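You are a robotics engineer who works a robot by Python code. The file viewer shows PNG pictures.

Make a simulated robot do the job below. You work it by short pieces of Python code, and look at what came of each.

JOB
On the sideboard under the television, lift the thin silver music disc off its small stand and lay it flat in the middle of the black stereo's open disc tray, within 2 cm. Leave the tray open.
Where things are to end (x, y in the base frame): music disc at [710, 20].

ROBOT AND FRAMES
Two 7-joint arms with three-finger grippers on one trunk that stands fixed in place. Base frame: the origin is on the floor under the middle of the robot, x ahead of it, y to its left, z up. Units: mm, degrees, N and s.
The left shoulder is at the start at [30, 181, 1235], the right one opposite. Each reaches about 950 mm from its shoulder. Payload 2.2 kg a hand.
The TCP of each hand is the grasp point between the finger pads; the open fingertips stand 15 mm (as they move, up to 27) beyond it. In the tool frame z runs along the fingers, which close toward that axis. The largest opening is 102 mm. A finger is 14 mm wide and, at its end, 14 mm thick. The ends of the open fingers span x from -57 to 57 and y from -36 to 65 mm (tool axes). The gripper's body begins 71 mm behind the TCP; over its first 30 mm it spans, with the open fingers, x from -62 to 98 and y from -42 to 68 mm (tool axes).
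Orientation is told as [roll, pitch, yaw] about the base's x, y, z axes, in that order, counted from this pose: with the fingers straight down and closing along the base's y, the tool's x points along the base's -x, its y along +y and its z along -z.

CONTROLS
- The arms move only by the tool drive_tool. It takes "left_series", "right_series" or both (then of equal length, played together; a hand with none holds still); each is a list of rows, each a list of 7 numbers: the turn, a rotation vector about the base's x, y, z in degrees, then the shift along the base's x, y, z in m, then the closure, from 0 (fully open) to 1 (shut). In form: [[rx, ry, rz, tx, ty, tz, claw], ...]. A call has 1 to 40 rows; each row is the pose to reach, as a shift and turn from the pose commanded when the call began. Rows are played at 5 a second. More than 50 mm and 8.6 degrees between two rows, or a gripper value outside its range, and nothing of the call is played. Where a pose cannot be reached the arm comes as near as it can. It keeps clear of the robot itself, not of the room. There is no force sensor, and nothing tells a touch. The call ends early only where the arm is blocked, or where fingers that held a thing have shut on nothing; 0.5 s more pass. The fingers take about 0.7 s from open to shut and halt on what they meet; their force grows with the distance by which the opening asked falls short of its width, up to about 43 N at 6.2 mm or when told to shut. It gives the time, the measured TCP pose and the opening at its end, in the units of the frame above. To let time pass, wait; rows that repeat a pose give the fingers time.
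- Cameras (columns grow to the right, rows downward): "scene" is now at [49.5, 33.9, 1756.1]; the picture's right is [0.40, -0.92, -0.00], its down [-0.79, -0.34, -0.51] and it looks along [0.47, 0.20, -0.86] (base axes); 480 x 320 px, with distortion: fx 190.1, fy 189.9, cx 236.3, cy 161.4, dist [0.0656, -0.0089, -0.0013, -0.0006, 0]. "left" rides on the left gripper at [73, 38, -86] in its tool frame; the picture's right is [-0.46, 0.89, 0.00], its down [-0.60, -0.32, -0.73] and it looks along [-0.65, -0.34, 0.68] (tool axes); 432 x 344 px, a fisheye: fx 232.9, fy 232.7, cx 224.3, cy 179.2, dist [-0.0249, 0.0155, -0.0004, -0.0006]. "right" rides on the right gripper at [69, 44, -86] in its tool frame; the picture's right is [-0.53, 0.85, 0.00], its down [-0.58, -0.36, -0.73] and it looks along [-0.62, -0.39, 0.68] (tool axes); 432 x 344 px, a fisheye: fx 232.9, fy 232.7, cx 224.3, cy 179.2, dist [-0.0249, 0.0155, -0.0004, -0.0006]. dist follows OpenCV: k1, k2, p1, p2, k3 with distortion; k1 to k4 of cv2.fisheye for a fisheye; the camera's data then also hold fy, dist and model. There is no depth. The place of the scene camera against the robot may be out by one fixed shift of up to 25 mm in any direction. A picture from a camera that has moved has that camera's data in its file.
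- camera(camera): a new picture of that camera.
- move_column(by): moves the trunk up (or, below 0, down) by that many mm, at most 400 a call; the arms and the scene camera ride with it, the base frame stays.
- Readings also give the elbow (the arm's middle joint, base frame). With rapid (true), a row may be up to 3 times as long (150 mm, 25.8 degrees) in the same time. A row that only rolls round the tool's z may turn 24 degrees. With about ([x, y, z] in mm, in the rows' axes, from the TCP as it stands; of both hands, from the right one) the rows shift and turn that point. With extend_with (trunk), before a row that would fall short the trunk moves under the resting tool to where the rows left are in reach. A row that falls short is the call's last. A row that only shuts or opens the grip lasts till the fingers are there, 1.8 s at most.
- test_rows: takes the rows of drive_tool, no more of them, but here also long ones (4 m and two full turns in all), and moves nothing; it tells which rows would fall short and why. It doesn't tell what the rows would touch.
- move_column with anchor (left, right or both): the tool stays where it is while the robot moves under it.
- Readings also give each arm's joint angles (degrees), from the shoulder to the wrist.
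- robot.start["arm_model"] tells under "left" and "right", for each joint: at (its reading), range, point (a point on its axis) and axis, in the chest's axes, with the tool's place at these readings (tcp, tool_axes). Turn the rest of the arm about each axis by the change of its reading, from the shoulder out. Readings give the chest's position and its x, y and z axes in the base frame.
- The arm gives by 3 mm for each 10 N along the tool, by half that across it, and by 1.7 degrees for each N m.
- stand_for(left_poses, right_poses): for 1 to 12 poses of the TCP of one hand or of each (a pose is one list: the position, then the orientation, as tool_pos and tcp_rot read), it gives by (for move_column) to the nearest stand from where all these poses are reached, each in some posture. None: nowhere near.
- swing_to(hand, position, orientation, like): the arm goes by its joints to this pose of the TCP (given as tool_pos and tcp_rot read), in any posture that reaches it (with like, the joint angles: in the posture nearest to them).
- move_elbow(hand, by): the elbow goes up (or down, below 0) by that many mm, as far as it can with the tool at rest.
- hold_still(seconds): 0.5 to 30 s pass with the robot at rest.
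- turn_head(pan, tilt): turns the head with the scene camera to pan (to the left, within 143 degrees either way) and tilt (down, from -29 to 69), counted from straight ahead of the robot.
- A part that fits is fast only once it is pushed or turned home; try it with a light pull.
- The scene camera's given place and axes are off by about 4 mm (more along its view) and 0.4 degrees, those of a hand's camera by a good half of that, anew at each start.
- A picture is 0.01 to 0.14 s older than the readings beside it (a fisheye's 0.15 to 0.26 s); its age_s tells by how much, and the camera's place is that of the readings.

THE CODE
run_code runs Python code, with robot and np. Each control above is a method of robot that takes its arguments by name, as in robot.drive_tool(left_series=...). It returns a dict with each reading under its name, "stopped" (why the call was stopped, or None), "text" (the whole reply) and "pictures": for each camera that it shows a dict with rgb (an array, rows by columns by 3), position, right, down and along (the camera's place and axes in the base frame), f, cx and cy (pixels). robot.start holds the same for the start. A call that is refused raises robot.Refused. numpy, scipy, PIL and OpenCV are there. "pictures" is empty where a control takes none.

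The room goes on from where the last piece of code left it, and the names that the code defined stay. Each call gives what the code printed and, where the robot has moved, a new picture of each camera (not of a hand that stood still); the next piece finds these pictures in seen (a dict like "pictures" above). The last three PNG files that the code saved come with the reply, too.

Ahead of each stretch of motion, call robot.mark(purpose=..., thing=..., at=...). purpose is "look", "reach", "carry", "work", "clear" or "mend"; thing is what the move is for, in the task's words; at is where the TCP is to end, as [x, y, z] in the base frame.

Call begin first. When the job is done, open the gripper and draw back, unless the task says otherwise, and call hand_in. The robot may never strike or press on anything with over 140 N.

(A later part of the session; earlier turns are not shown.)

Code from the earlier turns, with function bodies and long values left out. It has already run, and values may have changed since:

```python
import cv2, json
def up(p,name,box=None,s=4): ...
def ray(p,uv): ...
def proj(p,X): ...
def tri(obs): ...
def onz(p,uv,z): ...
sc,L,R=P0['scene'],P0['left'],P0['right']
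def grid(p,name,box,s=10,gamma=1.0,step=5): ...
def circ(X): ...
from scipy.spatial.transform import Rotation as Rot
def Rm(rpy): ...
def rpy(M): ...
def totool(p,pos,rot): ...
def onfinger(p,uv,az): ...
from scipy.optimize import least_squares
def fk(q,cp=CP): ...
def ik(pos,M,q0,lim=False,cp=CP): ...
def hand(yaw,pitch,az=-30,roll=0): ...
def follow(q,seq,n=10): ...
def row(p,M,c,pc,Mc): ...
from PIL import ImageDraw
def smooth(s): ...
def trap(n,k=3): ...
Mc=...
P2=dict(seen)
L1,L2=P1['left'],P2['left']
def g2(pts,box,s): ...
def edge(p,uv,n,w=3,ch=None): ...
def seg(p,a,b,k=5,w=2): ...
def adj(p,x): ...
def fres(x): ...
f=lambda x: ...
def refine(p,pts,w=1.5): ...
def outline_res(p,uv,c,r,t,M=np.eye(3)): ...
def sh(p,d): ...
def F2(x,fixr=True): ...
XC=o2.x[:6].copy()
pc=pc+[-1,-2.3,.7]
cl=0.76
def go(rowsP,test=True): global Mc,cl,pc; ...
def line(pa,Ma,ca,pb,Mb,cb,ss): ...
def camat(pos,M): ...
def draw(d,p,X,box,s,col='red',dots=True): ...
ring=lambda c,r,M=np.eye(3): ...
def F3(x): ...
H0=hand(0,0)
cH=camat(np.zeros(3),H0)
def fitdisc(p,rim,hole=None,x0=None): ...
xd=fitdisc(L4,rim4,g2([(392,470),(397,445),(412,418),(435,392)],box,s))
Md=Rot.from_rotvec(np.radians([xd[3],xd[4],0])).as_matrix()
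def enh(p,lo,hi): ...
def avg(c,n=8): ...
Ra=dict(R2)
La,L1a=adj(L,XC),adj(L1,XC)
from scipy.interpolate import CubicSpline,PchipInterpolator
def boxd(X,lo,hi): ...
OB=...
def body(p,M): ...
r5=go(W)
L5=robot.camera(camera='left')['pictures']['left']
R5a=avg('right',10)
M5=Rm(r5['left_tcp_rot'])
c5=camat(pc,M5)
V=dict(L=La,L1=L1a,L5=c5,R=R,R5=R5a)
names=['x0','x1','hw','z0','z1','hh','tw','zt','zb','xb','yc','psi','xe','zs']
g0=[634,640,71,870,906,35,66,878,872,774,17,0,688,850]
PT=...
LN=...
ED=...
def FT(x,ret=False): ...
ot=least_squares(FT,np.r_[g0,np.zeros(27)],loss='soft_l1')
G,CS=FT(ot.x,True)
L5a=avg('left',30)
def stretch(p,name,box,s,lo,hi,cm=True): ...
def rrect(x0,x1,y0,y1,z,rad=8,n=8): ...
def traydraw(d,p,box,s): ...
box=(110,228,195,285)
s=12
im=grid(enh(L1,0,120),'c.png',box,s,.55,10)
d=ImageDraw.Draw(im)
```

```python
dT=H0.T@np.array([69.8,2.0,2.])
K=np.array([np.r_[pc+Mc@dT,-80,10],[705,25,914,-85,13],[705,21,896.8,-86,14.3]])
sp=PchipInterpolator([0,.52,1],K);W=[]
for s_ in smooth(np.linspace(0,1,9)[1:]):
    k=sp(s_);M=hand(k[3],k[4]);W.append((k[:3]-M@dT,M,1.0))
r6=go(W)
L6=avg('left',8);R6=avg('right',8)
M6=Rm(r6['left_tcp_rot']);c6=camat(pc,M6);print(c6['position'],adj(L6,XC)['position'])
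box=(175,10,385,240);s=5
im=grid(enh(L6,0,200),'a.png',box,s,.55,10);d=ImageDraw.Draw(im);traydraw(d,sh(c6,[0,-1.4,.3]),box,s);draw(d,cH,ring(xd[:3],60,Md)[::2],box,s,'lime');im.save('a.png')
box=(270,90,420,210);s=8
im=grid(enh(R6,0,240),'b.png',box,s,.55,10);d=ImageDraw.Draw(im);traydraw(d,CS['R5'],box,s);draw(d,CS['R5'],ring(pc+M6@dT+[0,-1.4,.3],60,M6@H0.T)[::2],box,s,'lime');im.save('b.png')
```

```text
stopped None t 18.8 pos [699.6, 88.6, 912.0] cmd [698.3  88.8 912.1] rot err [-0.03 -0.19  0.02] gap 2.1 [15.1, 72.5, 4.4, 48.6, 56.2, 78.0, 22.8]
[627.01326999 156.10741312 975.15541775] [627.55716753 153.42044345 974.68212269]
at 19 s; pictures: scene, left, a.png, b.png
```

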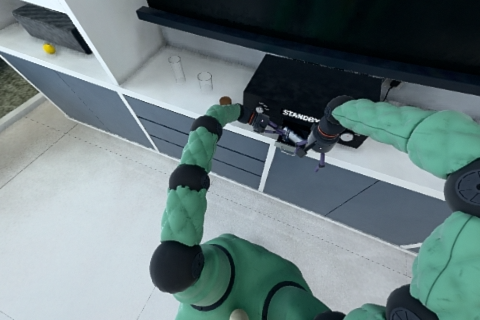

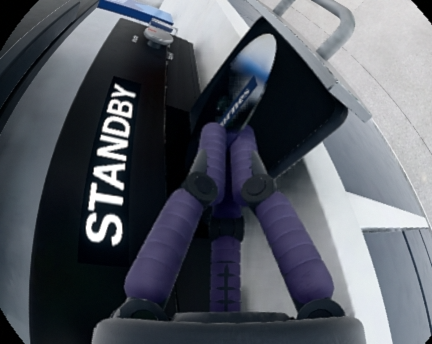

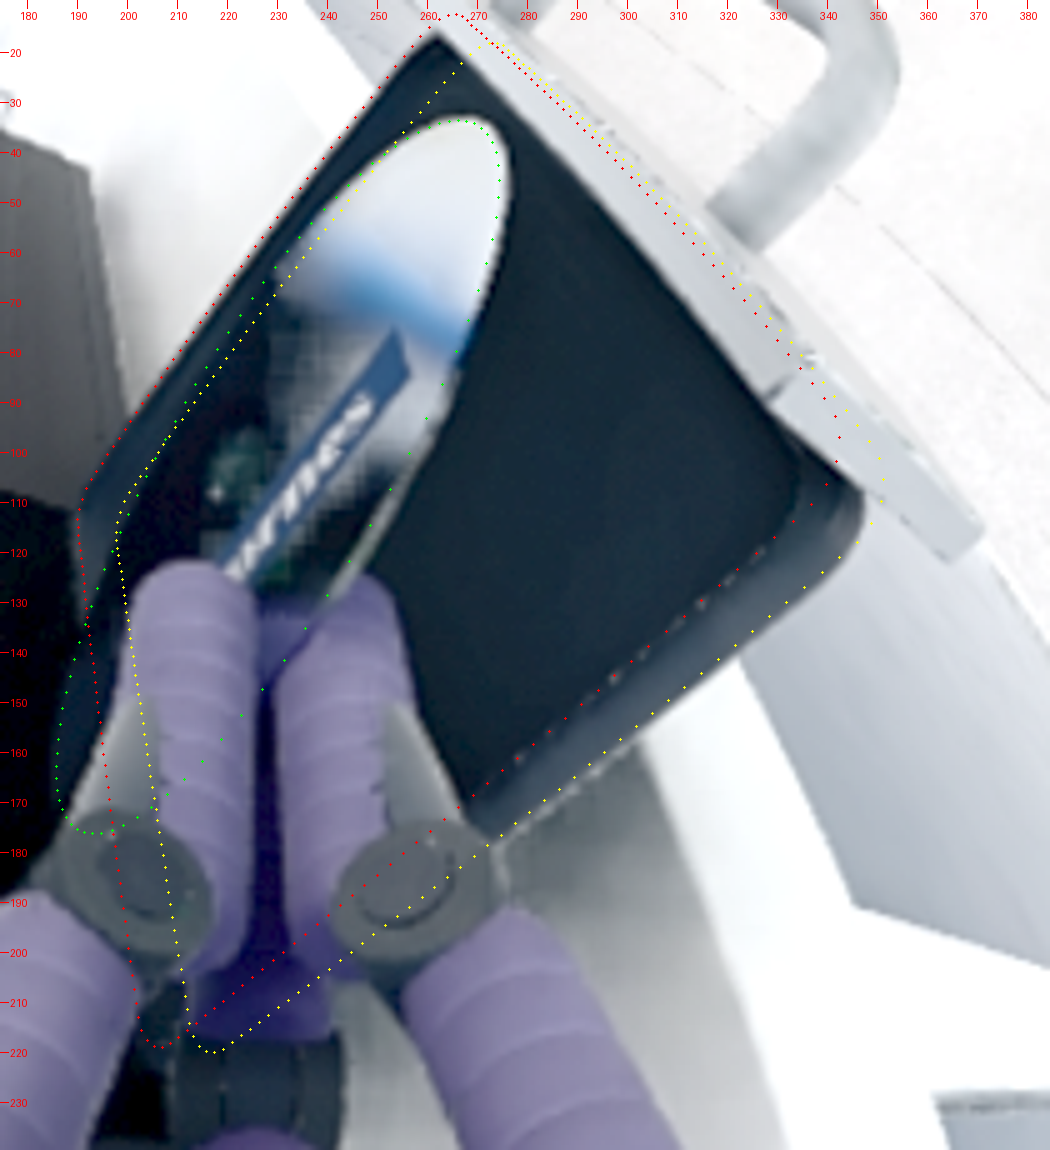

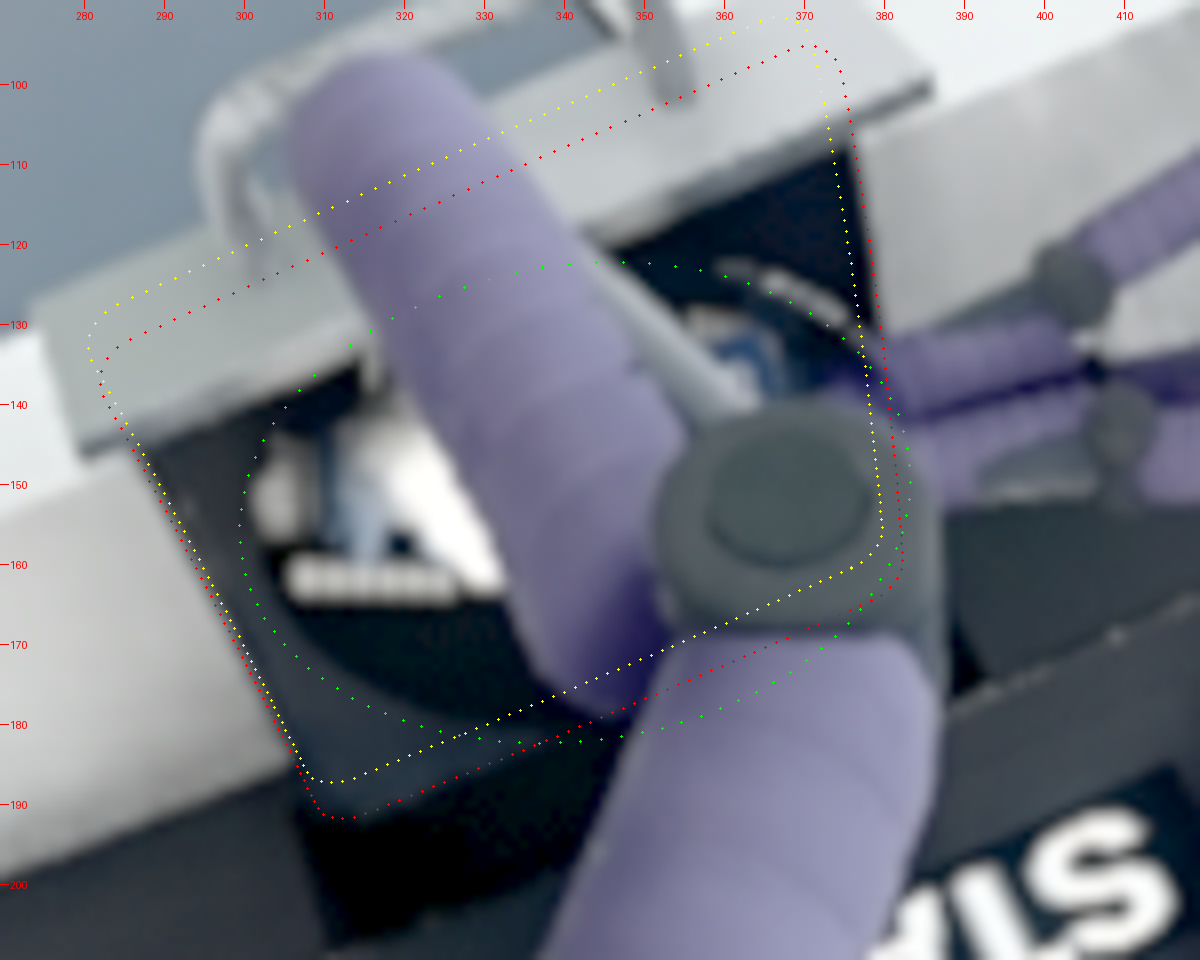

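```python
hT=lambda v:H0.T@np.array(v,float)
pA=pc+[0,-3,-1];MA=Mc.copy();co=.84
W1=[(pA,MA,1.0)]
r7=go(W1)
robot.mark(purpose='clear',thing='music disc',at=[640,200,1010])
cp0=pA+MA@hT([11.7,0,-.6]);zf=879.7;fw=np.array([np.cos(np.radians(-86)),np.sin(np.radians(-86)),0])
run0=np.sqrt(118.3**2-(cp0[2]-zf)**2)
W=[(pA,MA,co)]
for phi,dd in[(19,15),(26,15),(33,15),(38,14.5),(41,12),(43,8.5),(44.5,5),(45,1.5),(45,-2)]:
    M=hand(-86,phi);h=889.3+max(dd,0)*np.sin(np.radians(phi))+14*np.cos(np.radians(phi))
    cp=cp0-fw*(np.sqrt(118.3**2-(h-zf)**2)-run0-min(dd,0));cp[2]=h
    W.append((cp-M@hT([26.7-max(dd,0),0,-.6]),M,co))
pe=W[-1][0]
for b,u_ in[(5,2),(13,8),(20,16),(23,20)]: W.append((pe-fw*b+[0,0,u_],M,co))
for p,M,c in W: print(p.round(1),(p+M@hT([26.7,0,-14.6])).round(1),{k:int(boxd(body(p,M),*b)) for k,b in OB.items()})
r8=go(W)
L8=avg('left',8);R8=avg('right',8)
M8=Rm(r8['left_tcp_rot']);c8=sh(camat(pc,M8),[0,-1.4,.3])
box=(110,0,330,200);s=5
im=grid(enh(L8,0,200),'a.png',box,s,.55,10);d=ImageDraw.Draw(im);traydraw(d,c8,box,s);draw(d,c8,ring([705,20.9,880.5],60)[::2],box,s,'lime');im.save('a.png')
box=(270,90,420,210);s=8
im=grid(enh(R8,0,240),'b.png',box,s,.55,10);d=ImageDraw.Draw(im);traydraw(d,CS['R5'],box,s);draw(d,CS['R5'],ring([705,20.9,880.5],60)[::2],box,s,'lime');im.save('b.png')
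```

```text
stopped None t 19.4 pos [698.4, 86.7, 910.9] cmd [698.3  85.8 911.1] rot err [-0.08 -0.33  0.08] gap 2.1 [15.0, 72.6, 4.5, 48.6, 56.4, 77.9, 22.7]
[698.3  85.8 911.1] [699.8  63.6 890.4] {'stereo': 47, 'knob': 20, 'board': 34, 'plate': 65}
[698.3  85.6 911.8] [699.7  65.1 889.3] {'stereo': 47, 'knob': 19, 'board': 41, 'plate': 66}
[698.3  84.7 914.1] [699.6  67.1 889.3] {'stereo': 46, 'knob': 20, 'board': 54, 'plate': 67}
[698.4  83.7 916.1] [699.4  69.3 889.3] {'stereo': 46, 'knob': 25, 'board': 66, 'plate': 69}
[698.4  83.5 917.2] [699.3  71.5 889.3] {'stereo': 46, 'knob': 30, 'board': 74, 'plate': 71}
[698.3  85.3 917.8] [699.   74.8 889.3] {'stereo': 46, 'knob': 31, 'board': 79, 'plate': 73}
[698.1  88.1 918.2] [698.8  78.5 889.3] {'stereo': 46, 'knob': 32, 'board': 83, 'plate': 76}
[697.9  90.8 918.4] [698.5  82.  889.3] {'stereo': 46, 'knob': 33, 'board': 85, 'plate': 78}
[697.7  93.6 918.5] [698.3  85.  889.3] {'stereo': 46, 'knob': 33, 'board': 86, 'plate': 80}
[697.5  96.8 918.5] [698.1  88.3 889.3] {'stereo': 46, 'knob': 32, 'board': 86, 'plate': 83}
[697.1 101.8 920.5] [697.7  93.2 891.3] {'stereo': 46, 'knob': 30, 'board': 88, 'plate': 88}
[696.6 109.8 926.5] [697.2 101.2 897.3] {'stereo': 47, 'knob': 30, 'board': 94, 'plate': 97}
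[696.1 116.7 934.5] [696.7 108.2 905.3] {'stereo': 47, 'knob': 30, 'board': 102, 'plate': 108}
[695.9 119.7 938.5] [696.5 111.2 909.3] {'stereo': 48, 'knob': 31, 'board': 106, 'plate': 113}
stopped None t 22.8 pos [696.2, 119.5, 940.1] cmd [695.9 119.7 938.5] rot err [0.21 0.01 0.23] gap 13.8 [8.9, 58.2, 4.5, 58.2, 28.1, 63.0, 40.8]
at 23 s; pictures: scene, left, a.png, b.png
```

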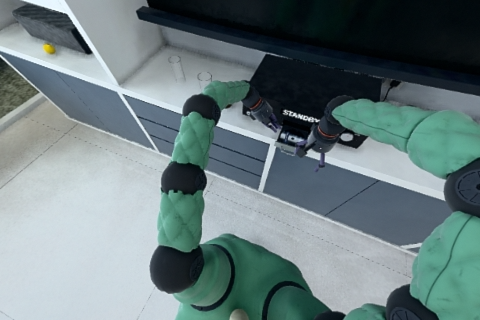

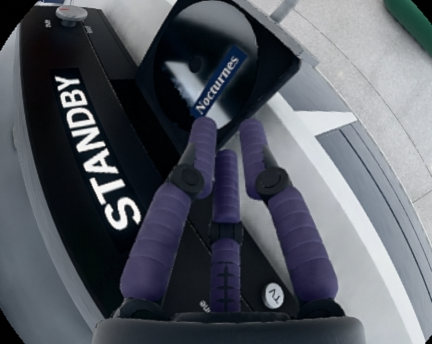

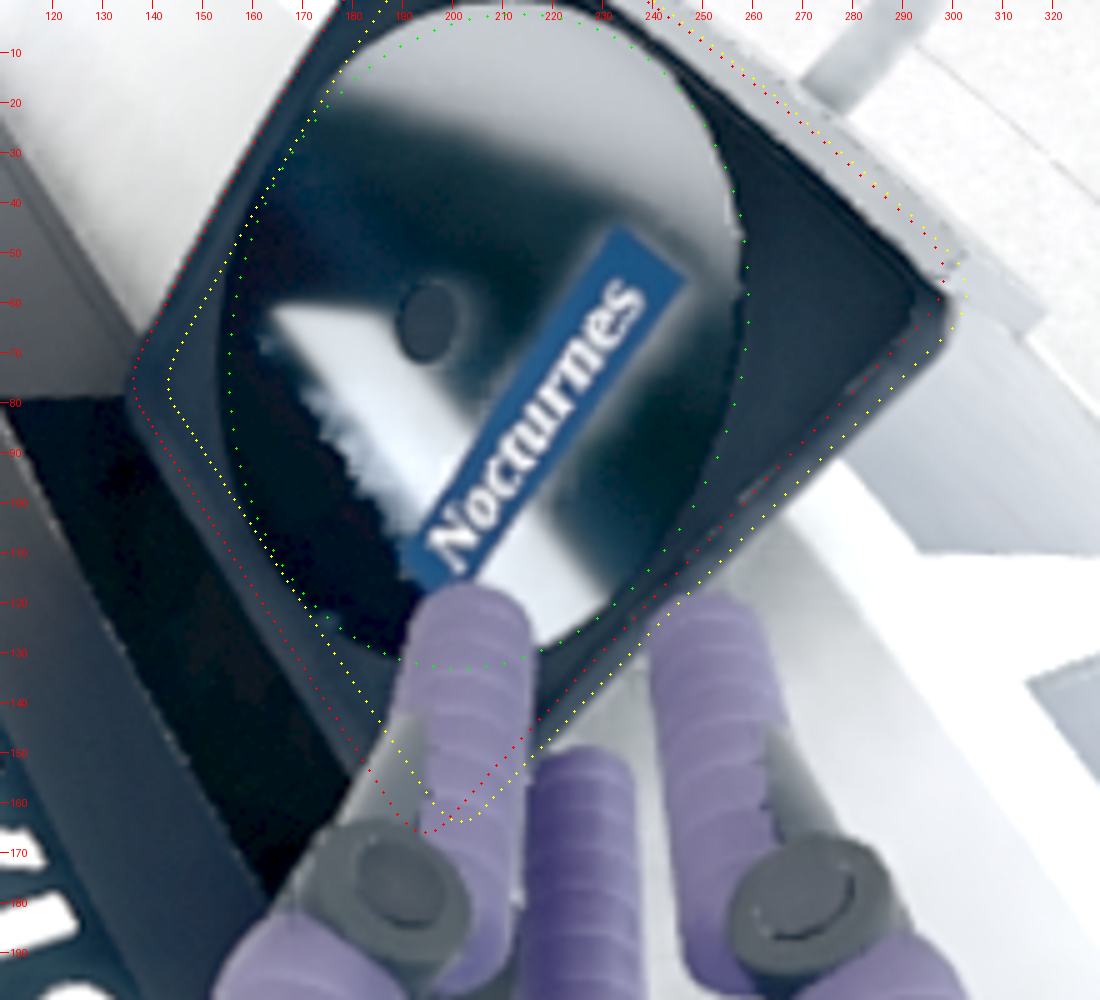

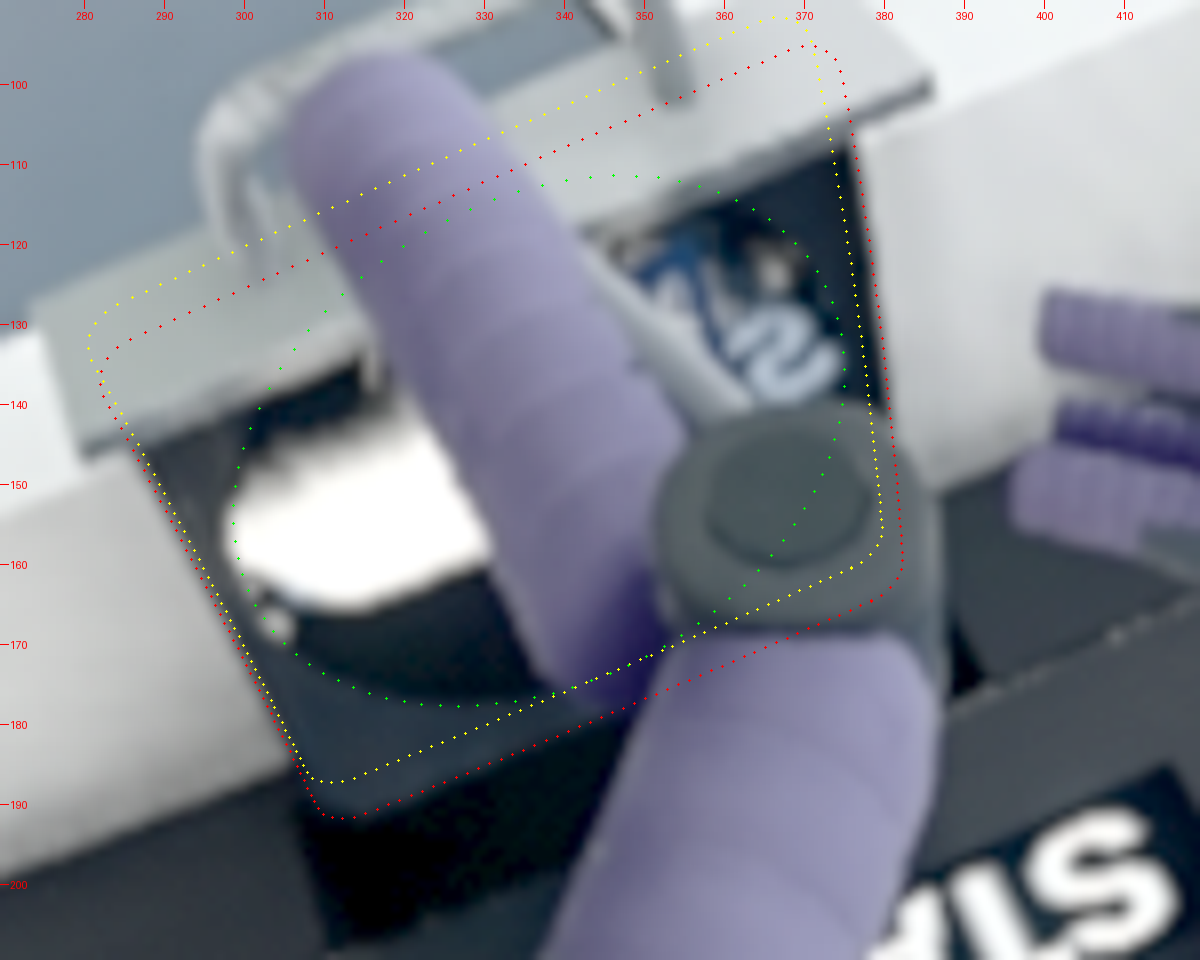

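```python
print('disc centre',onz(c8,g2([(427,321)],(110,0),5)[0],880.5).round(1))
robot.mark(purpose='clear',thing='music disc',at=[570,230,1040])
ss=trap(8);W=line(pc,Mc,cl,[570,230,1040],hand(-75,50),0,ss)
W=[(p,M,float(np.clip(.84*(1-(s_-.1)/.75),0,.84))) for (p,M,c),s_ in zip(W,ss)]
r9=go(W)
s9=avg('scene',4);grid(enh(s9,0,255),'a.png',(150,35,400,185),5,.7,20)
grid(P2['scene'],'b.png',(150,35,400,185),5,.7,20)
grid(enh(avg('right',4),0,240),'c.png',(270,80,420,210),6,.55,10)
```

```text
disc centre [705.4  17.2 880.5]
stopped None t 25.0 pos [570.9, 230.8, 1039.7] cmd [ 570.  230. 1040.] rot err [ 0.14 -0.   -0.33] gap 99.5 [16.7, 23.9, 10.1, 89.8, 25.5, 54.9, 41.6]
at 25 s; pictures: scene, left, a.png, b.png, c.png
```

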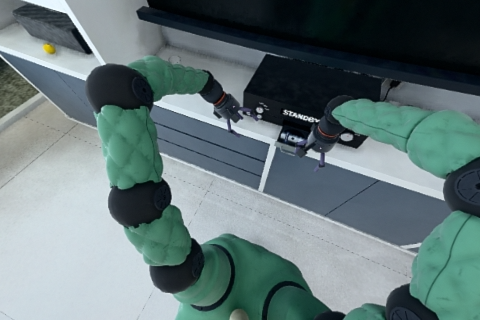

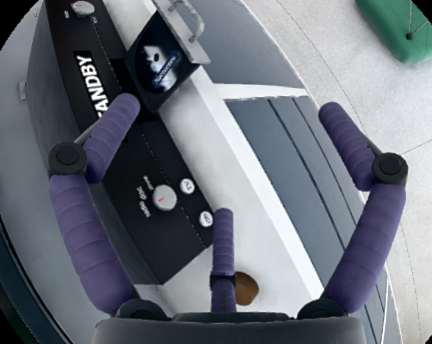

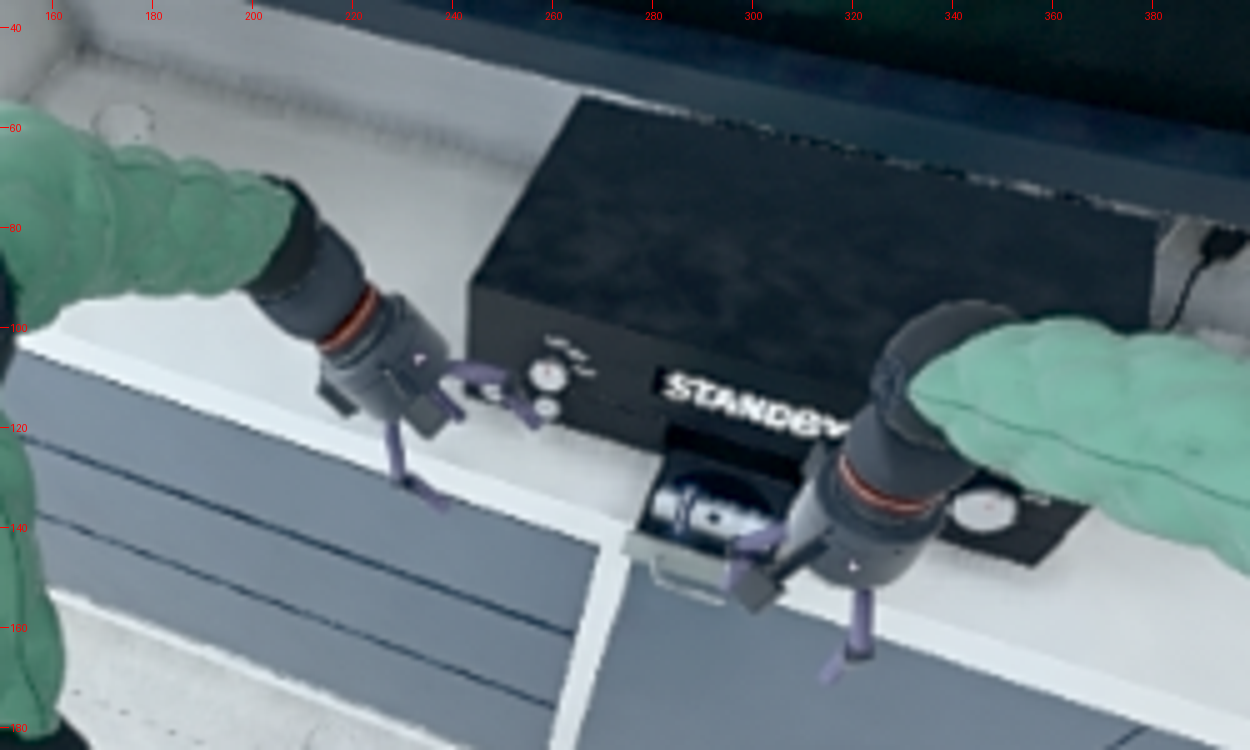

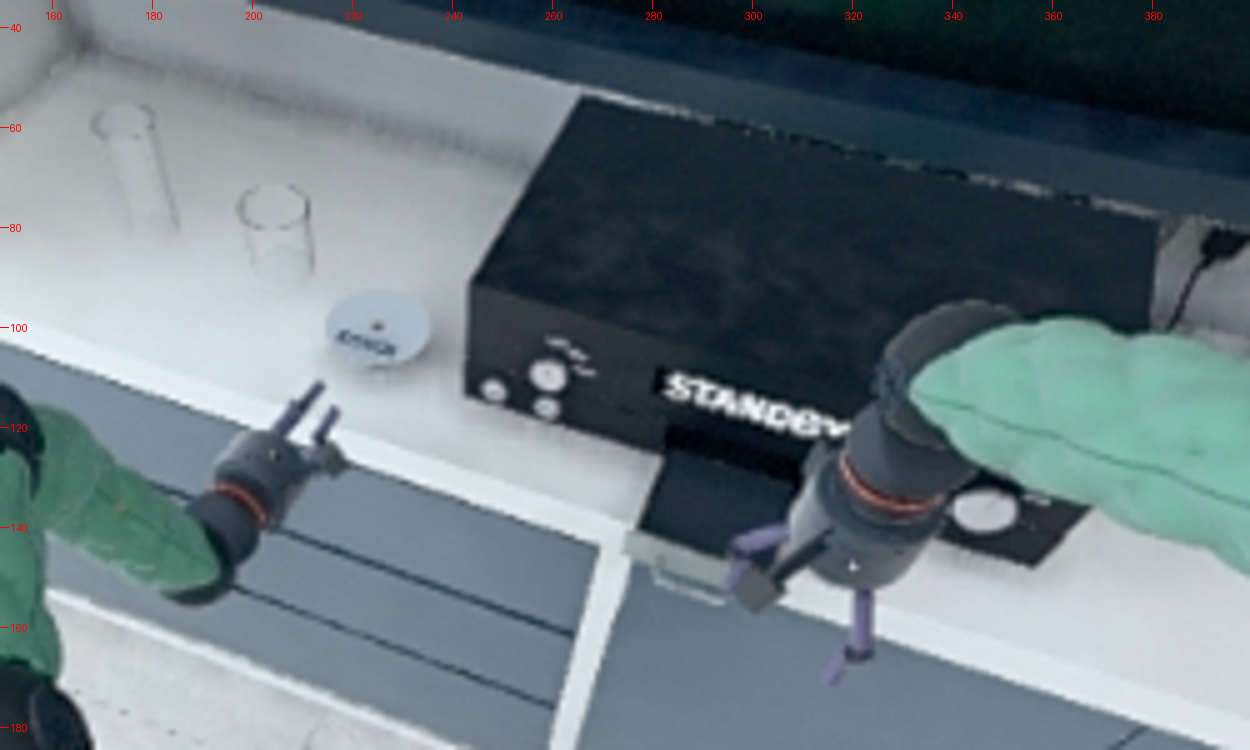

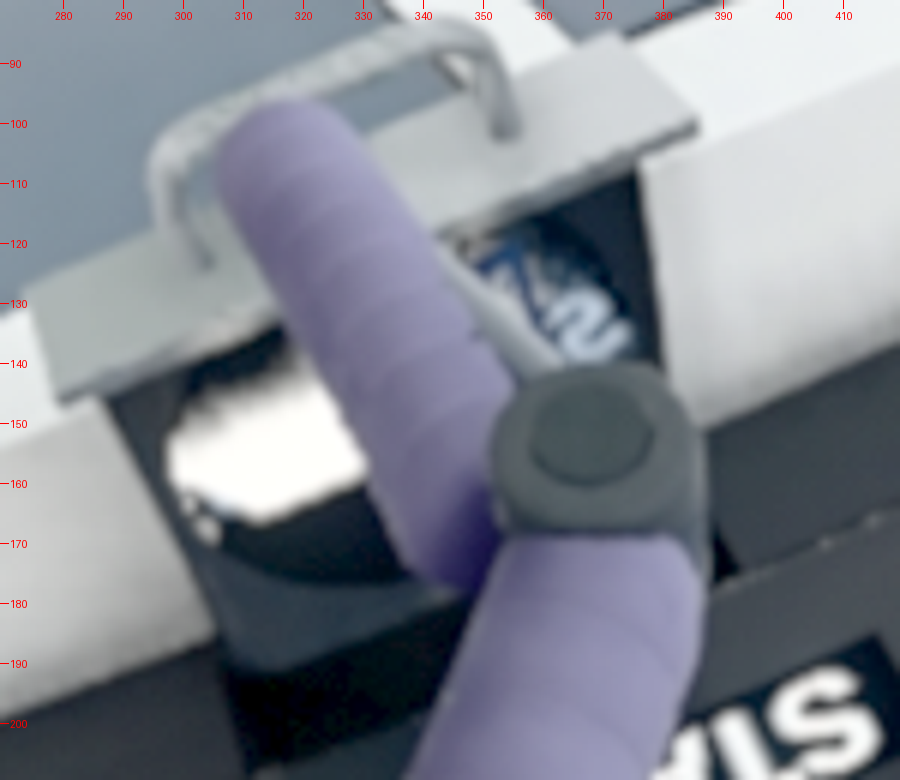

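Request:
hand_in()

```text
Handed in.
```

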